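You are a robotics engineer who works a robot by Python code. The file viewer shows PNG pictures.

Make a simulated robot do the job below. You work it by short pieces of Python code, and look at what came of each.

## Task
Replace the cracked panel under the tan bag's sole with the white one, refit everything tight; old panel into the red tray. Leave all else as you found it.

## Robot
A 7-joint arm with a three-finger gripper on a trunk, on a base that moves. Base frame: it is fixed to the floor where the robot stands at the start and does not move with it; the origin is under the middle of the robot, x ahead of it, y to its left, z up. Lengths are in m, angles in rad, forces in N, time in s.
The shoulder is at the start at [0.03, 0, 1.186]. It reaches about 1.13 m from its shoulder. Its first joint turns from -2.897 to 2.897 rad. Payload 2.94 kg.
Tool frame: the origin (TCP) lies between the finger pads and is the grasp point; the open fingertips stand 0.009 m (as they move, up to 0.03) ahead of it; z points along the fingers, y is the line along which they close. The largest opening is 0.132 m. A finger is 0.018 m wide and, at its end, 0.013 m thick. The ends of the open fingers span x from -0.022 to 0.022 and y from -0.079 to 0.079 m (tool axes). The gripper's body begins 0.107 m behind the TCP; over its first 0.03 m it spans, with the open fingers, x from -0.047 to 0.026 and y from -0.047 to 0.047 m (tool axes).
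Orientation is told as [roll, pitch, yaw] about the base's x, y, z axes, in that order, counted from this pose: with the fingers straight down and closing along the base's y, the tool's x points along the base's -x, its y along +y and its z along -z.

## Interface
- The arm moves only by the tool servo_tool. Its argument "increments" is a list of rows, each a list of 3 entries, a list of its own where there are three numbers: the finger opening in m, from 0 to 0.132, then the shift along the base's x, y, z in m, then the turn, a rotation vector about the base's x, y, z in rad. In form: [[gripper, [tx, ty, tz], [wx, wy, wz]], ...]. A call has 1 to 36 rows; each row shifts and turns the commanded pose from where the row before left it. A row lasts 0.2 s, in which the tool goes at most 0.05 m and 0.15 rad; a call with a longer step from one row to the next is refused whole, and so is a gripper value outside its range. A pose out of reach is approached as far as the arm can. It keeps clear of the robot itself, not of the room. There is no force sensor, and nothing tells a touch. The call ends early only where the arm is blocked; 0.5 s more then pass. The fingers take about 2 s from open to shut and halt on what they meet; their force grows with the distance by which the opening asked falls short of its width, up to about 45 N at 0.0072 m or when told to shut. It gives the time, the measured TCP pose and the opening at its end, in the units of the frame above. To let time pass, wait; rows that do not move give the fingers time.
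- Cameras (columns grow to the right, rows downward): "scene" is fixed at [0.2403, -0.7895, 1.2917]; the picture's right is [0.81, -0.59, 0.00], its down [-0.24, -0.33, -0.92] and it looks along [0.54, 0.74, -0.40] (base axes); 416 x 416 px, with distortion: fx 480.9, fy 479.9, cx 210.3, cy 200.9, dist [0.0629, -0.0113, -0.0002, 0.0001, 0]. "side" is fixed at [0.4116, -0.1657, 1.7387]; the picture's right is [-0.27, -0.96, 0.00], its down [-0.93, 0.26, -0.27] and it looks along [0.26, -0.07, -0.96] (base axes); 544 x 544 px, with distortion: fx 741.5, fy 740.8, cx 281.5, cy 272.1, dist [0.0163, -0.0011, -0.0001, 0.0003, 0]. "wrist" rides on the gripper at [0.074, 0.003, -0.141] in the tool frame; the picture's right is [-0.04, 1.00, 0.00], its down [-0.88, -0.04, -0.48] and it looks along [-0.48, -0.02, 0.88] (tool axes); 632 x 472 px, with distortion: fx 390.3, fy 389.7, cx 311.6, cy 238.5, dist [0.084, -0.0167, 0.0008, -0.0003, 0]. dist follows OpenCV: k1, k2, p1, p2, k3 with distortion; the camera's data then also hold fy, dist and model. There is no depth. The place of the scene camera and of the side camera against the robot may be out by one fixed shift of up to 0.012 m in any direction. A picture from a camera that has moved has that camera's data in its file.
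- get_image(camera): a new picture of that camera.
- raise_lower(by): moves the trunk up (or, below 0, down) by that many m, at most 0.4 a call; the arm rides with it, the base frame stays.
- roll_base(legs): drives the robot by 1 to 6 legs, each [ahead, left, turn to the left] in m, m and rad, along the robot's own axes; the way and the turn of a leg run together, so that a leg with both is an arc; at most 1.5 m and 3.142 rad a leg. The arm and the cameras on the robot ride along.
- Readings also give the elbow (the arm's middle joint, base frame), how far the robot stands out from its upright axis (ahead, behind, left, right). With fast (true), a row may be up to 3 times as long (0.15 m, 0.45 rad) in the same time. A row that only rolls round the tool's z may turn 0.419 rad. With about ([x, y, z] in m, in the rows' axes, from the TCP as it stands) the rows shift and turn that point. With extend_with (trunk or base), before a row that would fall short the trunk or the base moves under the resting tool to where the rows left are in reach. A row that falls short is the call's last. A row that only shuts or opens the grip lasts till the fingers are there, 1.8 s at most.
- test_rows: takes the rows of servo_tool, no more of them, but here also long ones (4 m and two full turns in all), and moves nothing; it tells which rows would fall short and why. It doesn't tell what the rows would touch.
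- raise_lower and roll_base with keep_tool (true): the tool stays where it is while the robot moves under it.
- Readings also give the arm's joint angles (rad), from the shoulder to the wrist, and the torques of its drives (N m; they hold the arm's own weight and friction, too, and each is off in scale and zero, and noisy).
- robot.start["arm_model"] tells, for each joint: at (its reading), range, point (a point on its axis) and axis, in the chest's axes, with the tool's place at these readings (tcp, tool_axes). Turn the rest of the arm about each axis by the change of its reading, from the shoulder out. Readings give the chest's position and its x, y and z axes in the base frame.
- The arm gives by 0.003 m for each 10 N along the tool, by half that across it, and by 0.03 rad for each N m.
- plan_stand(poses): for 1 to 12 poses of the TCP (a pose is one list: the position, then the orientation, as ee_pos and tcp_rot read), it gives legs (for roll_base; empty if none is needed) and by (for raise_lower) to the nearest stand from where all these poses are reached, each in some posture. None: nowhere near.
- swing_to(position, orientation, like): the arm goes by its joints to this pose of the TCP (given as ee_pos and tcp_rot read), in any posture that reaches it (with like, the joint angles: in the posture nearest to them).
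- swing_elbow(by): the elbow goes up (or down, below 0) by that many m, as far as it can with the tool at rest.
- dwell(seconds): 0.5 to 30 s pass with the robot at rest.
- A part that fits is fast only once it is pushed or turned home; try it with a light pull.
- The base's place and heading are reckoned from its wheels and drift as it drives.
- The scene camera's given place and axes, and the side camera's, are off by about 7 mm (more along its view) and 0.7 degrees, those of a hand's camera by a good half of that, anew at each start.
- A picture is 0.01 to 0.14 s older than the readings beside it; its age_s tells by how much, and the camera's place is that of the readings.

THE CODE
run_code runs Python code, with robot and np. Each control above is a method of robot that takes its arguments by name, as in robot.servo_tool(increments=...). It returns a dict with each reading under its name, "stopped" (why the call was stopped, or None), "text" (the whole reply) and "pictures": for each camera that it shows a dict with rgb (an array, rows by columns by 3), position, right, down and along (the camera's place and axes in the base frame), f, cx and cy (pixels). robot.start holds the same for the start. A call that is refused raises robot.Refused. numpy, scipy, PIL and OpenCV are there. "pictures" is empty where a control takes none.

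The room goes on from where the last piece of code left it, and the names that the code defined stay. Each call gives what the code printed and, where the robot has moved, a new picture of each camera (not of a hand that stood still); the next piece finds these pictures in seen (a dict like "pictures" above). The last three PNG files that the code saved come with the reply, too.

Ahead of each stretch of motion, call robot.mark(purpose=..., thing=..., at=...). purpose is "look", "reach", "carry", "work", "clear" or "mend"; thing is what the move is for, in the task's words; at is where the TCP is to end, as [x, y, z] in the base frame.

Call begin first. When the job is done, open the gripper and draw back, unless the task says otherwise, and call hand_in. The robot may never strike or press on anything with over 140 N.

Request:
begin()

```text
The code runs in /workdir/runs/start0.
time: 0.0
ee_pos: [0.4943, 0.0625, 1.1108]
tcp_rot: [-0.002, 0.0, -0.001]
gripper_width: 0.132
joint angles: [-0.131, -0.073, 0.48, 1.815, 0.0, 0.916, 0.131]
joint torques: [-0.04, -13.55, -22.96, -10.52, 0.13, -0.25, 0.02]
elbow: [0.1379, 0.0126, 1.6]
trunk travel left (down, up): [-0.25, 0.29]
robot x, y, heading: [-0.0035, -0.0012, 0.002]
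stands out: [0.55, 0.27, 0.276, 0.27]
chest position: [0.0049, 0.0014, 1.1851]
chest axes: [[1.0, 0.0, -0.0034], [0.0, 1.0, -0.0013], [0.0034, 0.0013, 1.0]]
at 0 s; pictures: scene, wrist, side
```

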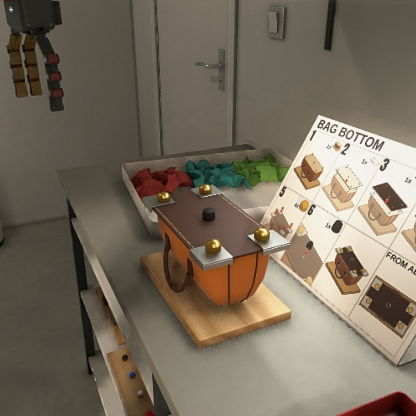

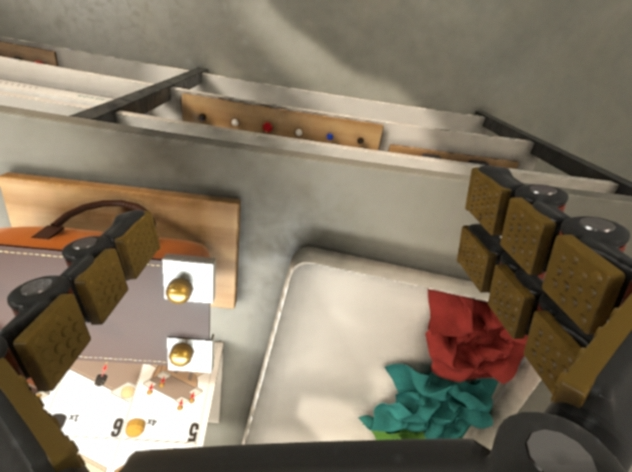

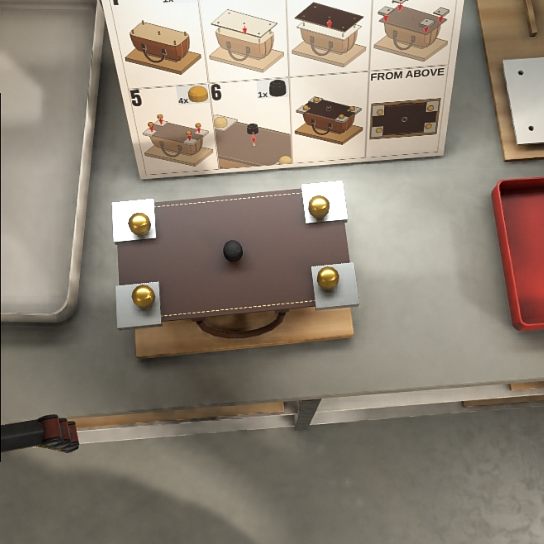

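```python
from PIL import Image
import cv2, json
print(robot.start.keys())
for k,v in robot.start.items():
    if k!='pictures': print(k, v)
for k,p in robot.start['pictures'].items():
    print(k,{a:b for a,b in p.items() if a!='rgb'})
def zoom(p,box,s,name):
    im=Image.fromarray(p['rgb'] if isinstance(p,dict) else p).crop(box)
    im=im.resize((int(im.width*s),int(im.height*s)),Image.BICUBIC); im.save(name)
P0=robot.start['pictures']
zoom(P0['side'],(100,0,480,190),3.5,'a.png')
zoom(P0['scene'],(250,100,416,380),4.5,'b.png')
zoom(P0['scene'],(130,160,310,360),5,'c.png')
```

```text
dict_keys(['stopped', 'text', 'time', 'ee_pos', 'tcp_rot', 'gripper_width', 'joint angles', 'joint torques', 'elbow', 'trunk travel left (down, up)', 'robot x, y, heading', 'stands out', 'chest position', 'chest axes', 'pictures', 'arm_model'])
stopped None
text time: 0.0
ee_pos: [0.4943, 0.0625, 1.1108]
tcp_rot: [-0.002, 0.0, -0.001]
gripper_width: 0.132
joint angles: [-0.131, -0.073, 0.48, 1.815, 0.0, 0.916, 0.131]
joint torques: [-0.04, -13.55, -22.96, -10.52, 0.13, -0.25, 0.02]
elbow: [0.1379, 0.0126, 1.6]
trunk travel left (down, up): [-0.25, 0.29]
robot x, y, heading: [-0.0035, -0.0012, 0.002]
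stands out: [0.55, 0.27, 0.276, 0.27]
chest position: [0.0049, 0.0014, 1.1851]
chest axes: [[1.0, 0.0, -0.0034], [0.0, 1.0, -0.0013], [0.0034, 0.0013, 1.0]]
time 0.0
ee_pos [0.4943, 0.0625, 1.1108]
tcp_rot [-0.002, 0.0, -0.001]
gripper_width 0.132
joint angles [-0.131, -0.073, 0.48, 1.815, 0.0, 0.916, 0.131]
joint torques [-0.04, -13.55, -22.96, -10.52, 0.13, -0.25, 0.02]
elbow [0.1379, 0.0126, 1.6]
trunk travel left (down, up) [-0.25, 0.29]
robot x, y, heading [-0.0035, -0.0012, 0.002]
stands out [0.55, 0.27, 0.276, 0.27]
chest position [0.0049, 0.0014, 1.1851]
chest axes [[1.0, 0.0, -0.0034], [0.0, 1.0, -0.0013], [0.0034, 0.0013, 1.0]]
arm_model {'at': [-0.13142, -0.07243, 0.47979, 1.81462, 0.0, 0.917, 0.13142], 'range': [[-2.86234, 2.86234], [-1.46608, 2.05949], [-0.45379, 1.65806], [0.03491, 2.56563], [-2.86234, 2.86234], [-2.00713, 2.00713], [-3.00197, 3.00197]], 'point': [[0.0266, -0.0013, -0.1768], [0.026, -0.0016, 0.0012], [0.0091, -0.004, 0.2241], [0.1342, 0.0124, 0.4134], [0.2635, 0.0295, 0.3668], [0.4854, 0.059, 0.1975], [0.4858, 0.0591, 0.1275]], 'axis': [[0.0034, 0.0013, -1.0], [-0.1311, 0.9914, 0.0009], [-0.1311, 0.9914, 0.0009], [-0.1311, 0.9914, 0.0009], [0.7905, 0.105, -0.6034], [-0.131, 0.9914, 0.0009], [0.0058, 0.0017, -1.0]], 'slides': [False, False, False, False, False, False, False], 'tcp': [0.4869, 0.0595, -0.0705], 'tool_axes': [[-1.0, -0.0001, -0.0058], [-0.0001, 1.0, 0.0017], [0.0058, 0.0017, -1.0]]}
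scene {'position': array([ 0.2403, -0.7895,  1.2917]), 'right': array([ 0.8089, -0.5879,  0.    ]), 'down': array([-0.2371, -0.3263, -0.9151]), 'along': array([ 0.538 ,  0.7402, -0.4033]), 'f': 480.9, 'cx': 210.3, 'cy': 200.9, 'fy': 479.9, 'dist': array([ 0.0629, -0.0113, -0.0002,  0.0001,  0.    ]), 'model': 'radial', 'age_s': 0.097}
wrist {'position': array([0.4207, 0.0652, 1.2525]), 'right': array([ 0.0447,  0.999 , -0.0012]), 'down': array([ 0.8796, -0.0387,  0.4741]), 'along': array([ 0.4737, -0.0223, -0.8805]), 'f': 390.3, 'cx': 311.6, 'cy': 238.5, 'fy': 389.7, 'dist': array([ 0.084 , -0.0167,  0.0008, -0.0003,  0.    ]), 'model': 'radial', 'age_s': 0.028}
side {'position': array([ 0.4116, -0.1657,  1.7387]), 'right': array([-0.2667, -0.9638,  0.    ]), 'down': array([-0.9282,  0.2568, -0.2692]), 'along': array([ 0.2594, -0.0718, -0.9631]), 'f': 741.5, 'cx': 281.5, 'cy': 272.1, 'fy': 740.8, 'dist': array([ 0.0163, -0.0011, -0.0001,  0.0003,  0.    ]), 'model': 'radial', 'age_s': 0.103}
at 0 s; pictures: a.png, b.png, c.png
```

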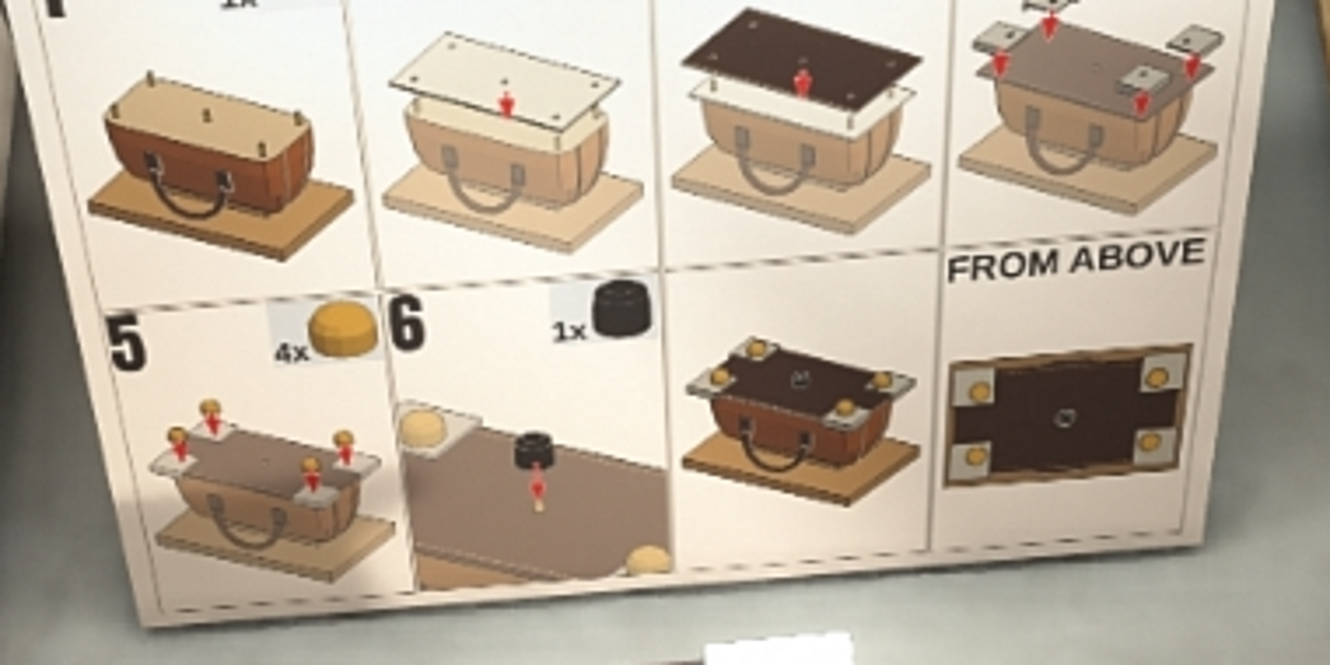

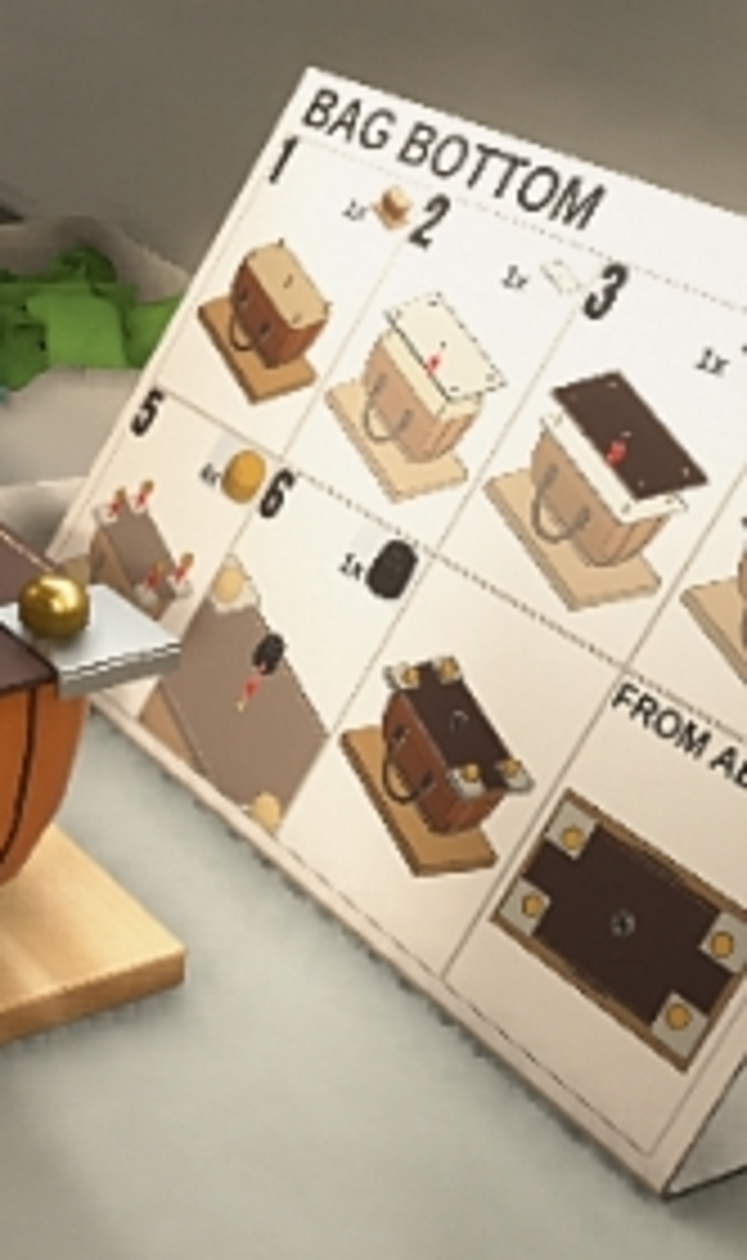

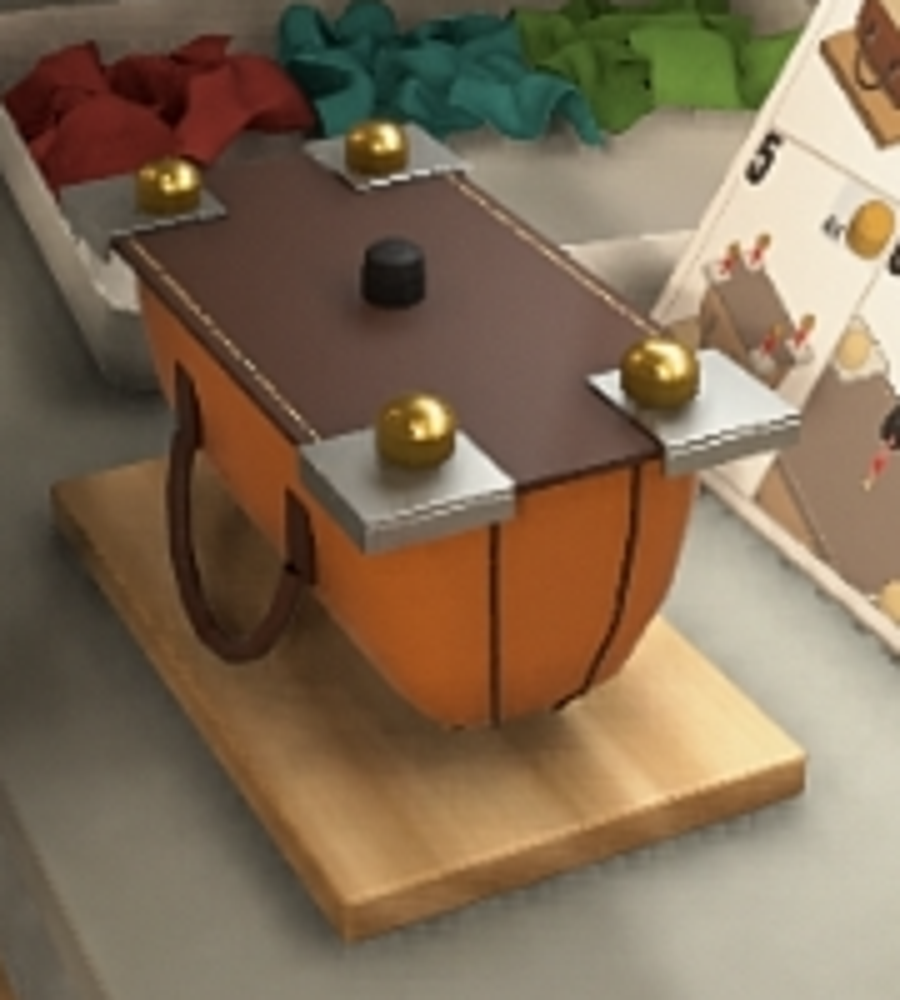

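```python
zoom(P0['side'],(95,165,375,375),4.5,'a.png')
zoom(P0['side'],(424,0,544,420),3,'b.png')
zoom(P0['wrist'],(0,160,260,472),4,'c.png')
```

```text
at 0 s; pictures: a.png, b.png, c.png
```

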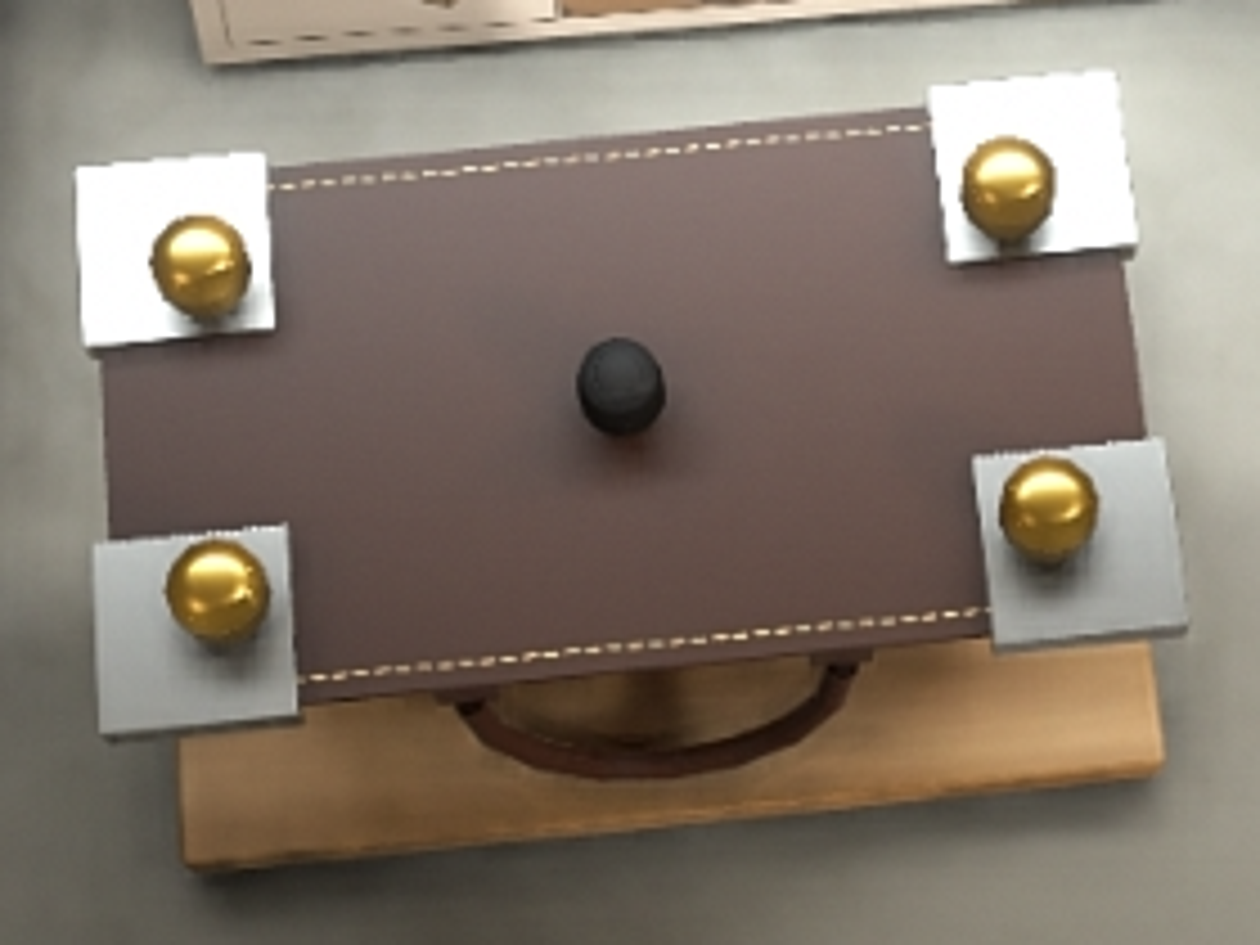

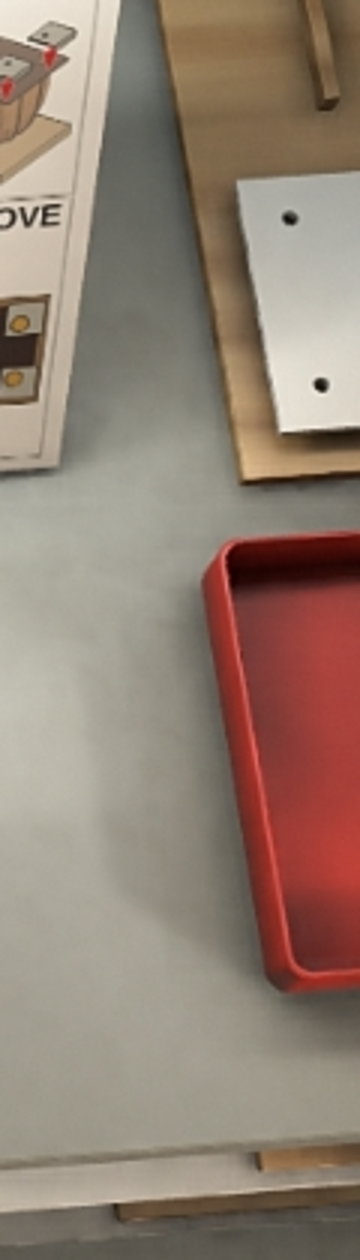

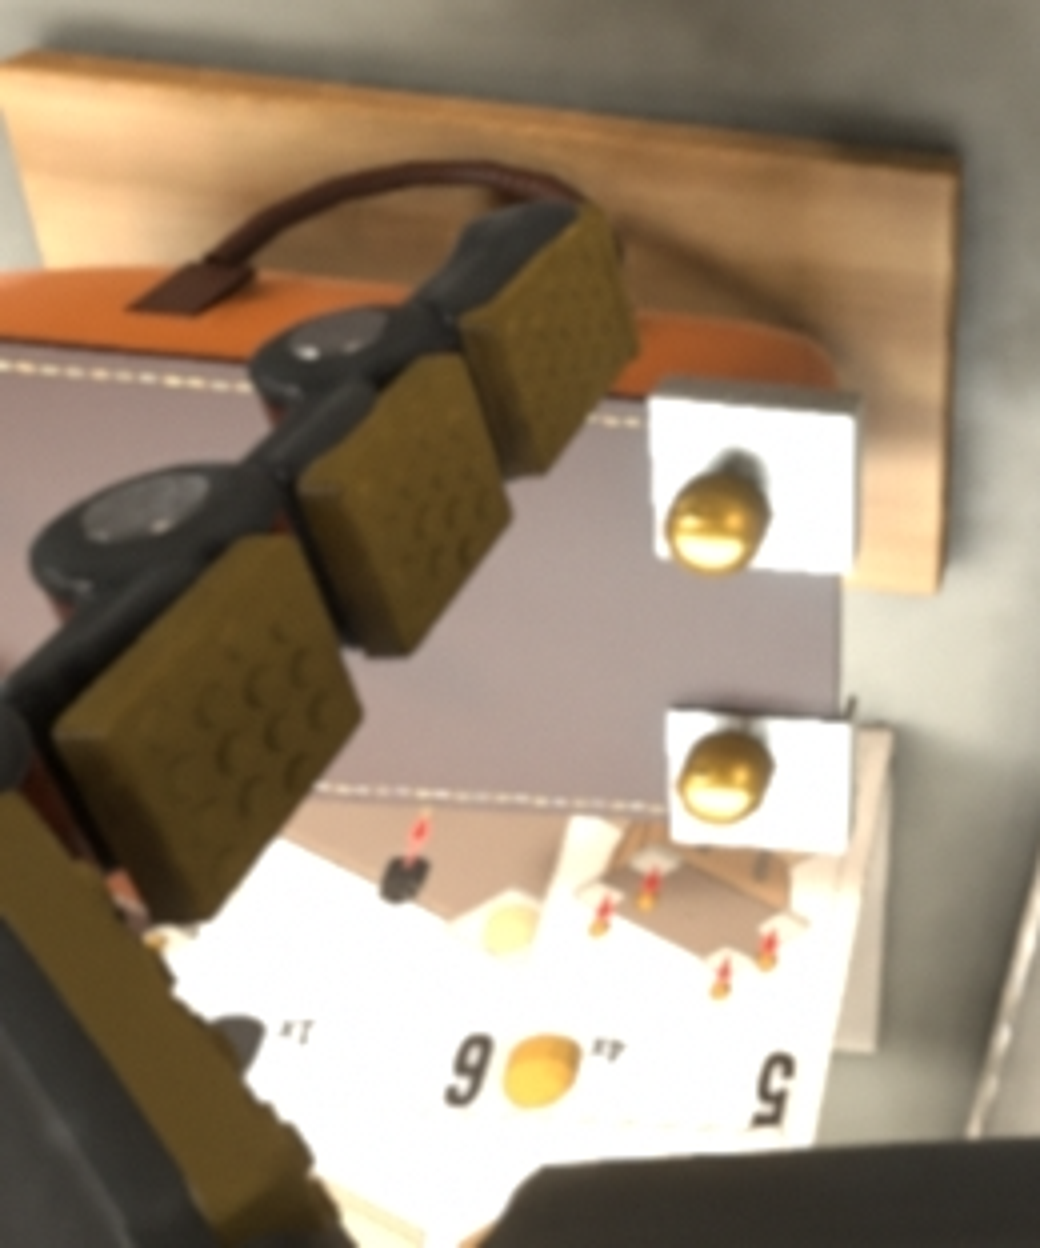

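```python
np.set_printoptions(precision=4,suppress=True,linewidth=150)
from scipy.spatial.transform import Rotation as Rot
from scipy.optimize import least_squares
def KD(p): return np.array([[p['f'],0,p['cx']],[0,p['fy'],p['cy']],[0,0,1.]]), np.array(p['dist'],float)
def RC(p):
    M=np.array([p['right'],p['down'],p['along']],float); u,s,vt=np.linalg.svd(M); return u@vt
def ray(p,uv):
    K,D=KD(p); n=cv2.undistortPoints(np.array([[uv]],float),K,D)[0,0]
    d=RC(p).T@np.array([n[0],n[1],1.]); return np.array(p['position'],float),d/np.linalg.norm(d)
def proj(p,X):
    K,D=KD(p); X=np.atleast_2d(np.array(X,float)); c=(X-p['position'])@RC(p).T
    return cv2.projectPoints(c,np.zeros(3),np.zeros(3),K,D)[0][:,0]
def onz(p,uv,z):
    o,d=ray(p,uv); return o+d*(z-o[2])/d[2]
def tri(obs):
    A=np.zeros((3,3));b=np.zeros(3)
    for p,uv in obs:
        o,d=ray(p,uv); M=np.eye(3)-np.outer(d,d); A+=M;b+=M@o
    X=np.linalg.solve(A,b); return X,[proj(p,X)[0]-np.array(uv) for p,uv in obs]
def Z(box,s,uv): return (box[0]+uv[0]/s-0.5, box[1]+uv[1]/s-0.5)
sd=lambda u,v:Z((95,165),4.5,(u,v)); sc=lambda u,v:Z((130,160),5,(u,v)); wr=lambda u,v:Z((0,160),4,(u,v))
S,C,W=P0['side'],P0['scene'],P0['wrist']
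pts={'NL':[(S,sd(217,592)),(C,sc(168,186)),(W,wr(717,522))],
'FL':[(S,sd(200,266)),(C,sc(377,148)),(W,wr(724,777))],
'NR':[(S,sd(1049,510)),(C,sc(416,430))],
'FR':[(S,sd(1008,188)),(C,sc(659,373))],
'stud':[(S,sd(621,386)),(C,sc(393,273))],
'plNRcorner':[(S,sd(1188,625)),(C,sc(365,530))],
'plFRcorner':[(S,sd(1115,71)),(C,sc(800,413))],
'plNLcorner':[(S,sd(100,733)),(C,sc(58,190)),(W,wr(858,415))],
'plFLcorner':[(S,sd(76,169)),(W,wr(848,851))],
'boardNR':[(S,sd(1165,760)),(C,sc(348,905))],
'boardNL':[(S,sd(185,862)),(C,sc(52,487)),(W,wr(958,172))],
}
for k,o in pts.items():
    X,r=tri(o); print(k,X,np.round(r,1).tolist())
    if len(o)==3: print('   S+C',tri(o[:2])[0],' C+W',tri(o[1:])[0],' S+W',tri([o[0],o[2]])[0])
```

```text
NL [ 0.6449 -0.0736  0.9379] [[3.0, -3.6], [-3.4, 1.1], [1.8, 3.0]]
   S+C [ 0.6472 -0.0715  0.9372]  C+W [ 0.6467 -0.0766  0.9374]  S+W [ 0.6386 -0.0712  0.944 ]
FL [ 0.7294 -0.0884  0.9369] [[3.4, -3.3], [-3.2, 1.4], [1.8, 3.3]]
   S+C [ 0.7321 -0.0861  0.9365]  C+W [ 0.7311 -0.0917  0.9367]  S+W [ 0.7227 -0.086   0.9415]
NR [ 0.612  -0.2759  0.9371] [[0.9, -4.5], [-3.2, 1.0]]
FR [ 0.6968 -0.2903  0.9363] [[1.1, -4.1], [-2.9, 1.1]]
stud [ 0.6719 -0.1811  0.9364] [[0.9, -4.3], [-2.8, 0.9]]
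plNRcorner [ 0.5758 -0.3017  0.9283] [[0.7, -3.9], [-3.0, 0.9]]
plFRcorner [ 0.7226 -0.3273  0.93  ] [[1.2, -3.9], [-2.9, 1.1]]
plNLcorner [ 0.6195 -0.0368  0.9306] [[2.8, -3.4], [-2.9, 0.7], [1.9, 2.3]]
   S+C [ 0.6215 -0.0346  0.9295]  C+W [ 0.6211 -0.0395  0.9301]  S+W [ 0.6135 -0.0351  0.9381]
plFLcorner [ 0.7599 -0.0606  0.9337] [[2.2, 1.2], [1.8, 1.8]]
boardNR [ 0.5655 -0.3048  0.8017] [[0.6, -4.0], [-3.3, 1.0]]
boardNL [ 0.6101 -0.0321  0.8028] [[2.9, -3.8], [-3.2, 0.6], [1.8, 1.7]]
   S+C [ 0.6123 -0.0291  0.8003]  C+W [ 0.612  -0.0351  0.8025]  S+W [ 0.6022 -0.0302  0.8183]
at 0 s; pictures: none, as the robot has not moved
```

```python
def side_on(uv,z): return onz(S,uv,z)
zs=0.9255
a=[side_on(sd(*q),zs) for q in [(270,168),(928,106),(300,706),(992,637),(100,358),(107,538),(1120,262),(1146,436)]]
for x in a: print(x)
def linedist(p,q,x):
    d=(q-p)[:2]; d/=np.linalg.norm(d); return d[0]*(x-p)[1]-d[1]*(x-p)[0]
print('width',linedist(a[0],a[1],a[2]),linedist(a[0],a[1],a[3]),'len',linedist(a[4],a[5],a[6]),linedist(a[4],a[5],a[7]))
print('yaw',np.arctan2(*(a[1]-a[0])[[1,0]])+np.pi/2,np.arctan2(*(a[3]-a[2])[[1,0]])+np.pi/2)
for n,qs in dict(FL=[(76,169),(265,153),(275,326),(86,345)],NL=[(93,545),(288,524),(301,712),(100,733)],FR=[(927,88),(1115,71),(1137,244),(948,262)],NR=[(973,456),(1164,437),(1188,625),(996,642)]).items():
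    b=[side_on(sd(*q),0.929) for q in qs]; print(n,np.mean(b,0),[round(np.linalg.norm(b[i]-b[i-1]),4) for i in range(4)])
zb=0.787
print('bench edge',side_on((80,417),zb),side_on((300,398),zb),side_on((543,381),zb))
print('sheet foot',side_on((141,179),zb),side_on((444,156),zb))
print('sheet top', onz(C,(319,115),1.0), onz(C,(319,115),1.05))
print('tray',side_on((497,179),zb+0.03),side_on((518,328),zb+0.03))
print('board2',side_on((504,159),zb+0.01),side_on((477,0),zb+0.01))
print('white',side_on((503,60),zb+0.04),side_on((517,144),zb+0.04),side_on((520.3,72.3),zb+0.04),side_on((530.6,128),zb+0.04))
print('grey tray',side_on((70,318),zb+0.05),side_on((103,0),zb+0.05))
zoom(C,(0,0,100,130),8,'a.png'); zoom(S,(0,390,110,480),8,'b.png'); zoom(W,(0,0,632,472),2,'c.png')
```

```text
[ 0.7525 -0.106   0.9255]
[ 0.7236 -0.2755  0.9255]
[ 0.6113 -0.0814  0.9255]
[ 0.5824 -0.252   0.9255]
[ 0.7135 -0.0526  0.9255]
[ 0.6664 -0.0443  0.9255]
[ 0.6689 -0.3114  0.9255]
[ 0.6223 -0.3043  0.9255]
width -0.14330635513975476 -0.14315537711464627 len 0.26260344460618823 0.26363294557999506
yaw -0.16903781611333235 -0.16816497986898327
FL [ 0.7362 -0.078   0.929 ] [np.float64(0.0482), np.float64(0.0488), np.float64(0.0474), np.float64(0.0481)]
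NL [ 0.6368 -0.0612  0.929 ] [np.float64(0.0482), np.float64(0.0489), np.float64(0.0484), np.float64(0.0496)]
FR [ 0.6992 -0.2964  0.929 ] [np.float64(0.0483), np.float64(0.0493), np.float64(0.0481), np.float64(0.0489)]
NR [ 0.5999 -0.2799  0.929 ] [np.float64(0.0485), np.float64(0.0486), np.float64(0.0491), np.float64(0.048)]
bench edge [0.5526 0.0591 0.787 ] [ 0.5013 -0.2149  0.787 ] [ 0.4396 -0.5199  0.787 ]
sheet foot [ 0.8484 -0.0854  0.787 ] [ 0.7695 -0.4994  0.787 ]
sheet top [1.1651 0.0188 1.    ] [ 1.0066 -0.1197  1.05  ]
tray [ 0.7077 -0.5461  0.817 ] [ 0.5097 -0.5024  0.817 ]
board2 [ 0.7394 -0.5737  0.797 ] [ 0.9879 -0.622   0.797 ]
white [ 0.8693 -0.6102  0.827 ] [ 0.7449 -0.5849  0.827 ] [ 0.845  -0.6265  0.827 ] [ 0.7621 -0.6106  0.827 ]
grey tray [0.6674 0.0356 0.837 ] [ 1.1035 -0.0974  0.837 ]
at 0 s; pictures: a.png, b.png, c.png
```

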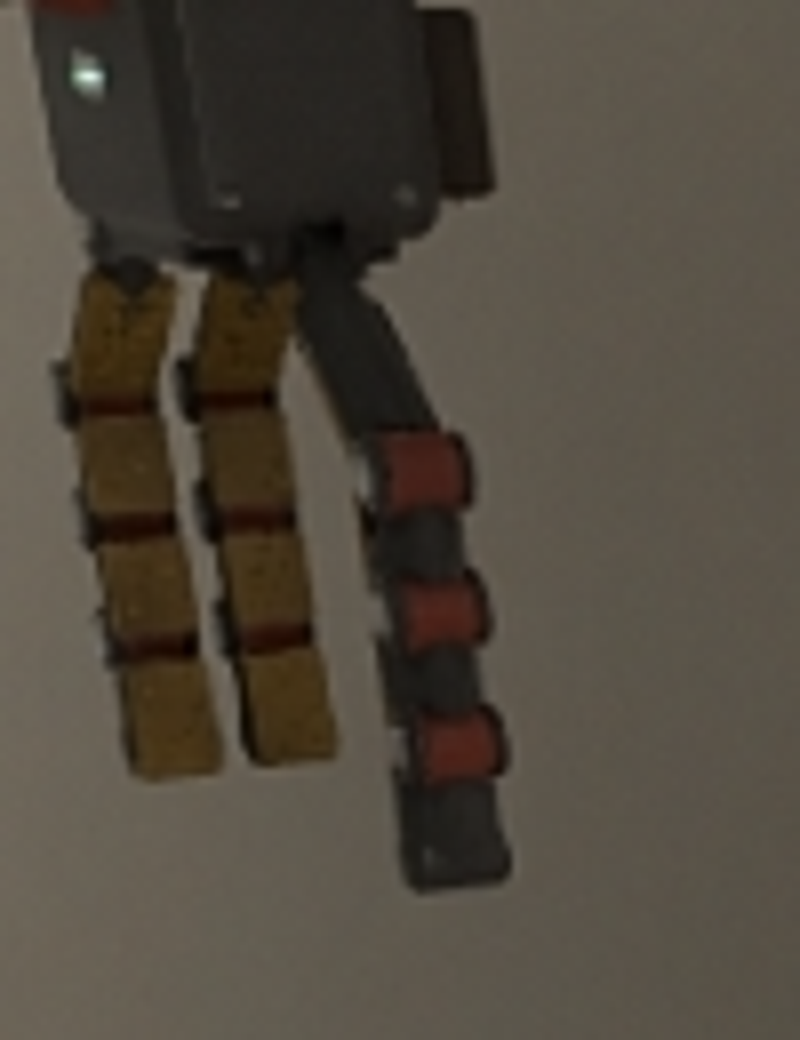

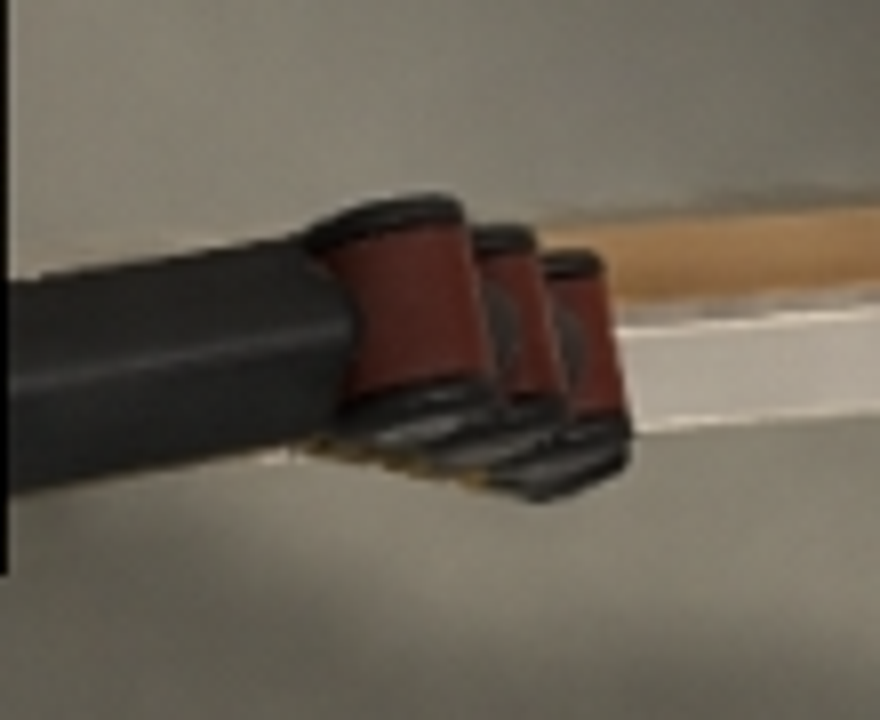

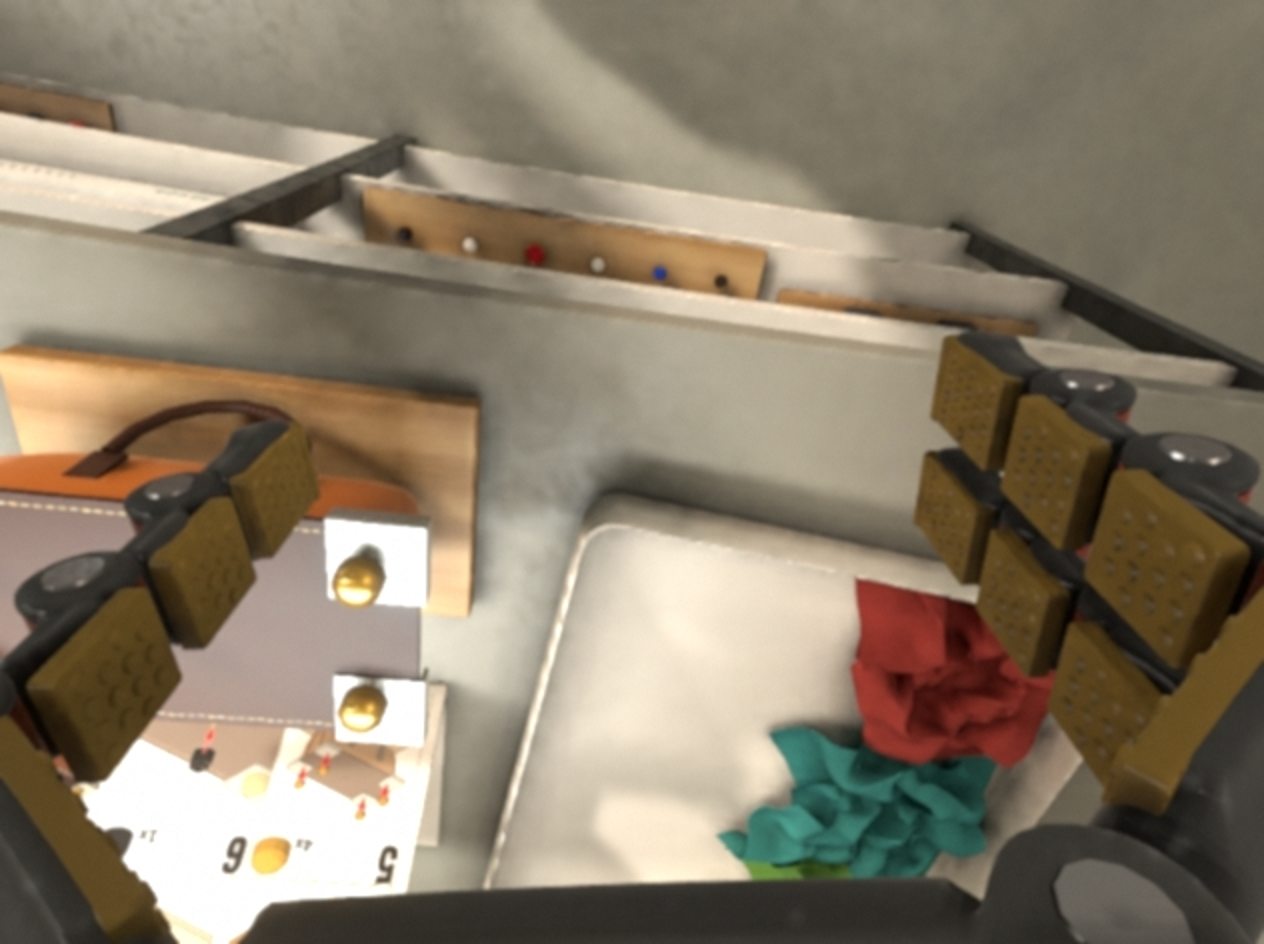

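```python
AM=robot.start['arm_model']
R0=np.diag([-1.,1,-1])
def Rrpy(rpy): return Rot.from_euler('xyz',rpy).as_matrix()@R0
def rpyR(R): return Rot.from_matrix(R@R0.T).as_euler('xyz')
def Rz(a): return Rot.from_rotvec([0,0,a]).as_matrix()
def Rv(v): return Rot.from_rotvec(v).as_matrix()
def fk(q,allp=False):
    R=np.eye(3);t=np.zeros(3);ps=[]
    for i in range(7):
        a=np.array(AM['axis'][i]);a=a/np.linalg.norm(a);p=np.array(AM['point'][i])
        ps.append(R@p+t)
        Ri=Rv(a*(q[i]-AM['at'][i])); t=R@(p-Ri@p)+t; R=R@Ri
    T=R@np.array(AM['tcp'])+t; Rt=R@np.array(AM['tool_axes']).T
    return (T,Rt,ps) if allp else (T,Rt)
print(fk(AM['at']))
TH=-0.185
U=np.array([np.cos(TH),np.sin(TH),0]);V=np.array([-np.sin(TH),np.cos(TH),0]);UP=np.array([0,0,1.])
def B(u,v,z): return u*U+v*V+z*UP
def uvz(p): return np.array([p@U,p@V,p[2]])
def Rzy(z,y):
    z=np.array(z,float);z/=np.linalg.norm(z);y=np.array(y,float);y-=z*(y@z);y/=np.linalg.norm(y)
    return np.column_stack([np.cross(y,z),y,z])
poses={
'bagFL':(B(0.74,0.055,0.96),Rrpy([0,0,TH])),
'bagNR':(B(0.65,-0.155,0.96),Rrpy([0,0,TH])),
'park':(B(0.58,-0.3,0.82),Rrpy([0,0,TH])),
'white':(B(0.91,-0.56,0.83),Rrpy([0,0,TH+np.pi/2])),
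'tray':(B(0.70,-0.56,0.83),Rrpy([0,0,TH+np.pi/2])),
'pinchR':(B(0.694,-0.205,0.925),Rzy(V,-UP)),
'pinchR2':(B(0.694,-0.205,0.925),Rzy(V,UP)),
'pinchN':(B(0.60,-0.05,0.925),Rzy(U,-UP)),
'pinchN2':(B(0.60,-0.05,0.925),Rzy(U,UP)),
'pinchL':(B(0.694,0.105,0.925),Rzy(-V,-UP)),
}
for st in [(0,0),(0.1,-0.3),(0.17,-0.3),(0.17,-0.4),(0.2,-0.2)]:
    out=[]
    for k,(p,R) in poses.items():
        p2=Rz(-TH)@(p-B(st[0],st[1],0)); R2=Rz(-TH)@R
        r=robot.plan_stand(poses=[list(map(float,p2))+list(map(float,rpyR(R2)))])
        out.append((k,r.get('legs'),r.get('by')))
    print(st,out)
print(r)
```

```text
(array([ 0.4869,  0.0595, -0.0705]), array([[-1.    , -0.0001,  0.0058],
       [-0.0001,  1.    ,  0.0017],
       [-0.0058,  0.0017, -1.    ]]))
(0, 0) [('bagFL', [[0.075, 0.0, 0.0]], 0.0), ('bagNR', [], 0.0), ('park', [], 0.0), ('white', [[0.225, -0.225, 0.0]], 0.0), ('tray', [[0.15, -0.15, 0.0]], 0.0), ('pinchR', [[0.15, -0.15, 0.0]], 0.0), ('pinchR2', [[0.15, -0.15, 0.0]], 0.0), ('pinchN', [], 0.0), ('pinchN2', [], 0.0), ('pinchL', [[0.15, 0.0, 0.0]], 0.0)]
(0.1, -0.3) [('bagFL', [[0.0, 0.075, 0.0]], 0.0), ('bagNR', [], 0.0), ('park', [], 0.0), ('white', [[0.15, 0.0, 0.0]], 0.0), ('tray', [], 0.0), ('pinchR', [], 0.0), ('pinchR2', [], 0.0), ('pinchN', [], 0.0), ('pinchN2', [], 0.0), ('pinchL', [[0.15, 0.15, 0.0]], -0.1)]
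(0.17, -0.3) [('bagFL', [], 0.0), ('bagNR', [], 0.0), ('park', [], 0.0), ('white', [[0.075, 0.0, 0.0]], 0.0), ('tray', [], 0.0), ('pinchR', [], 0.0), ('pinchR2', [], 0.0), ('pinchN', [], 0.0), ('pinchN2', [], 0.0), ('pinchL', [[0.15, 0.15, 0.0]], 0.0)]
(0.17, -0.4) [('bagFL', [[0.075, 0.0, 0.0]], 0.0), ('bagNR', [], 0.0), ('park', [], 0.0), ('white', [[0.075, 0.0, 0.0]], 0.0), ('tray', [], 0.0), ('pinchR', [], 0.0), ('pinchR2', [], 0.0), ('pinchN', [], 0.0), ('pinchN2', [], 0.0), ('pinchL', [[0.15, 0.225, 0.0]], 0.0)]
(0.2, -0.2) [('bagFL', [], 0.0), ('bagNR', [], 0.0), ('park', [], 0.0), ('white', [[0.075, -0.075, 0.0]], 0.0), ('tray', [], 0.0), ('pinchR', [], 0.0), ('pinchR2', [], 0.0), ('pinchN', [[-0.075, 0.0, 0.0]], 0.0), ('pinchN2', [[-0.075, 0.0, 0.0]], 0.0), ('pinchL', [[0.075, 0.075, 0.0]], 0.0)]
{'stopped': None, 'text': 'legs: [[0.075, 0.075, 0.0]]\nby: 0.0', 'legs': [[0.075, 0.075, 0.0]], 'by': 0.0, 'pictures': {}}
at 0 s; pictures: scene, wrist, side
```

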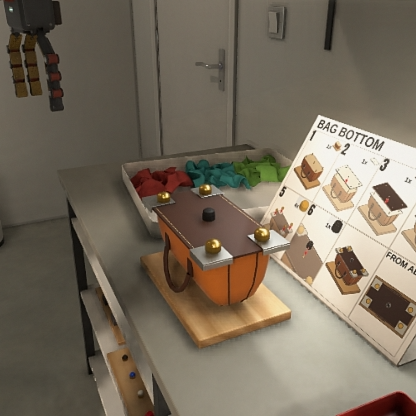

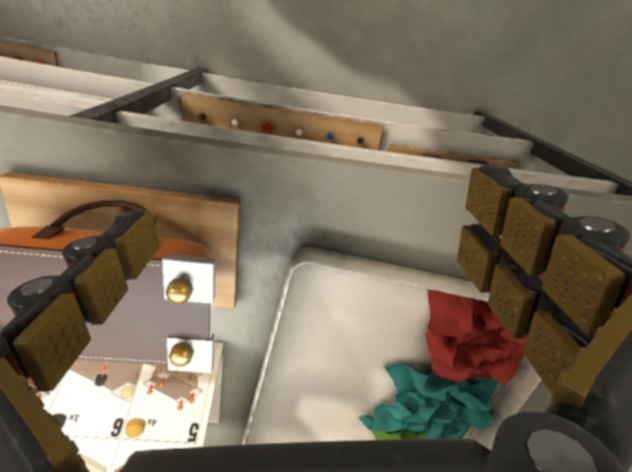

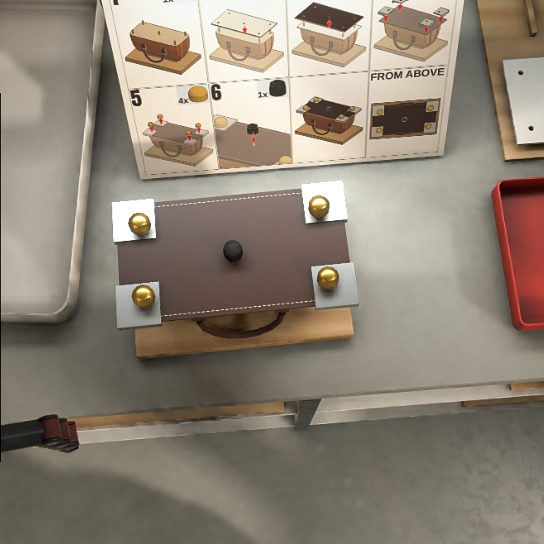

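```python
print('leg foot',uvz(onz(W,(202,69),0.0)),uvz(onz(W,(478,112),0.0)), 'edge',uvz(onz(W,(300,150),0.787)))
LOG=[]
def keep(name,pics=None):
    pics=pics or seen
    LOG.append((name,{k:dict(v) for k,v in pics.items()},dict(ST)))
ST={k:v for k,v in robot.start.items() if k not in('pictures','text','arm_model')}
keep('start',P0)
def upd(r,show=True):
    global ST
    ST={k:v for k,v in r.items() if k not in('pictures','text')}
    if show: print('t',r['time'],'pos',r['ee_pos'],'uvz',uvz(np.array(r['ee_pos'])),'rot',r['tcp_rot'],'w',r['gripper_width'],'stop',r['stopped'],'\n  q',r['joint angles'],'tq',r['joint torques'])
    return r
d=B(0.205,-0.33,0)-np.array([-0.0035,-0.0012,0]); th=TH-0.002
A=np.array([[np.sin(th),-(1-np.cos(th))],[1-np.cos(th),np.sin(th)]])/th
leg=np.linalg.solve(A,(Rz(-0.002)@d)[:2]); print(leg)
robot.mark(purpose='reach',thing='black stud on the sole',at=[0.67,-0.18,0.96])
r=upd(robot.roll_base(legs=[[float(leg[0]),float(leg[1]),float(th)]])); print(r['text'])
```

```text
leg foot [ 0.5592 -0.1595  0.    ] [0.5641 0.6748 0.    ] edge [0.5319 0.1452 0.787 ]
[ 0.1769 -0.3467]
t 3.1 pos [0.6432, -0.3978, 1.111] uvz [ 0.7054 -0.2727  1.111 ] rot [-0.002, 0.001, -0.199] w 0.132 stop None 
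  q [-0.133, -0.072, 0.48, 1.815, -0.002, 0.918, 0.133] tq [-0.35, -13.58, -22.65, -10.97, 0.03, -0.31, -0.07]
time: 3.1
ee_pos: [0.6432, -0.3978, 1.111]
tcp_rot: [-0.002, 0.001, -0.199]
gripper_width: 0.132
joint angles: [-0.133, -0.072, 0.48, 1.815, -0.002, 0.918, 0.133]
joint torques: [-0.35, -13.58, -22.65, -10.97, 0.03, -0.31, -0.07]
elbow: [0.2861, -0.3779, 1.5984]
trunk travel left (down, up): [-0.25, 0.29]
robot x, y, heading: [0.1481, -0.3602, -0.196]
stands out: [0.55, 0.285, 0.276, 0.27]
chest position: [0.1488, -0.361, 1.1858]
chest axes: [[0.9805, -0.1967, -0.0033], [0.1967, 0.9805, -0.0013], [0.0035, 0.0006, 1.0]]
at 3 s; pictures: scene, wrist, side
```

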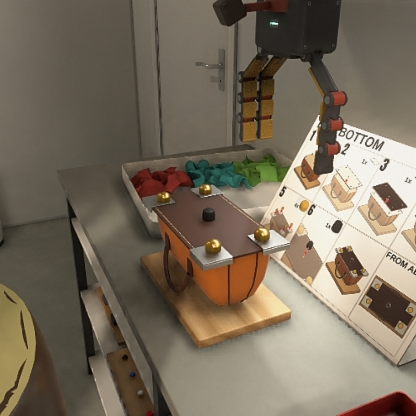

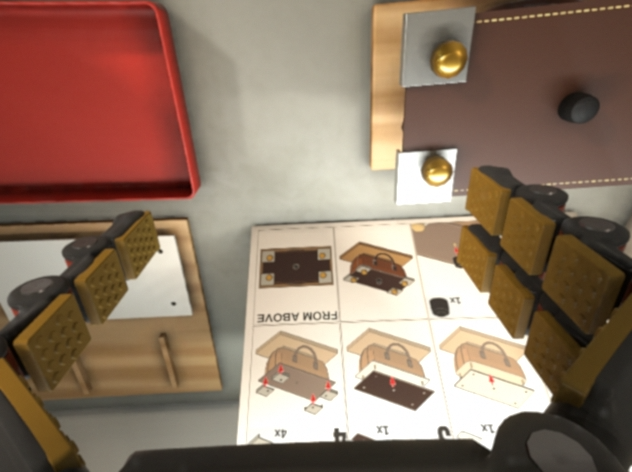

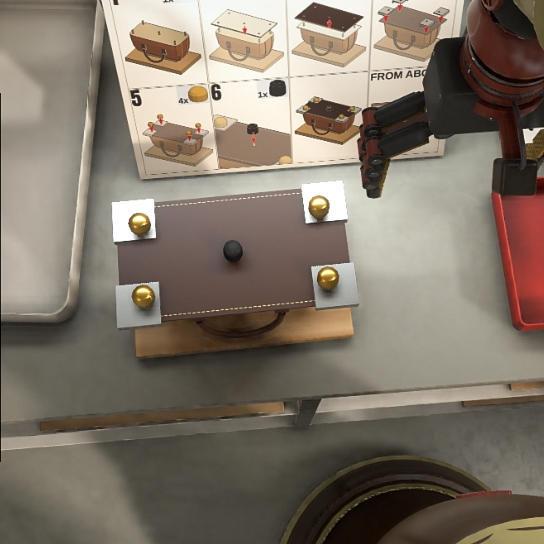

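```python
keep('stand')
W1=seen['wrist']; print({a:b for a,b in W1.items() if a!='rgb'})
zoom(W1,(0,180,260,420),5,'a.png'); zoom(W1,(350,0,632,220),4.5,'b.png')
Image.fromarray(W1['rgb'][215:472,230:570][::-1,::-1]).resize((1360,1028),Image.BICUBIC).save('c.png')
```

```text
{'position': array([ 0.5702, -0.3792,  1.2514]), 'right': array([ 0.2379,  0.9713, -0.0032]), 'down': array([ 0.8557, -0.2079,  0.474 ]), 'along': array([ 0.4597, -0.1155, -0.8805]), 'f': 390.3, 'cx': 311.6, 'cy': 238.5, 'fy': 389.7, 'dist': array([ 0.084 , -0.0167,  0.0008, -0.0003,  0.    ]), 'model': 'radial', 'age_s': 0.038}
at 3 s; pictures: a.png, b.png, c.png
```

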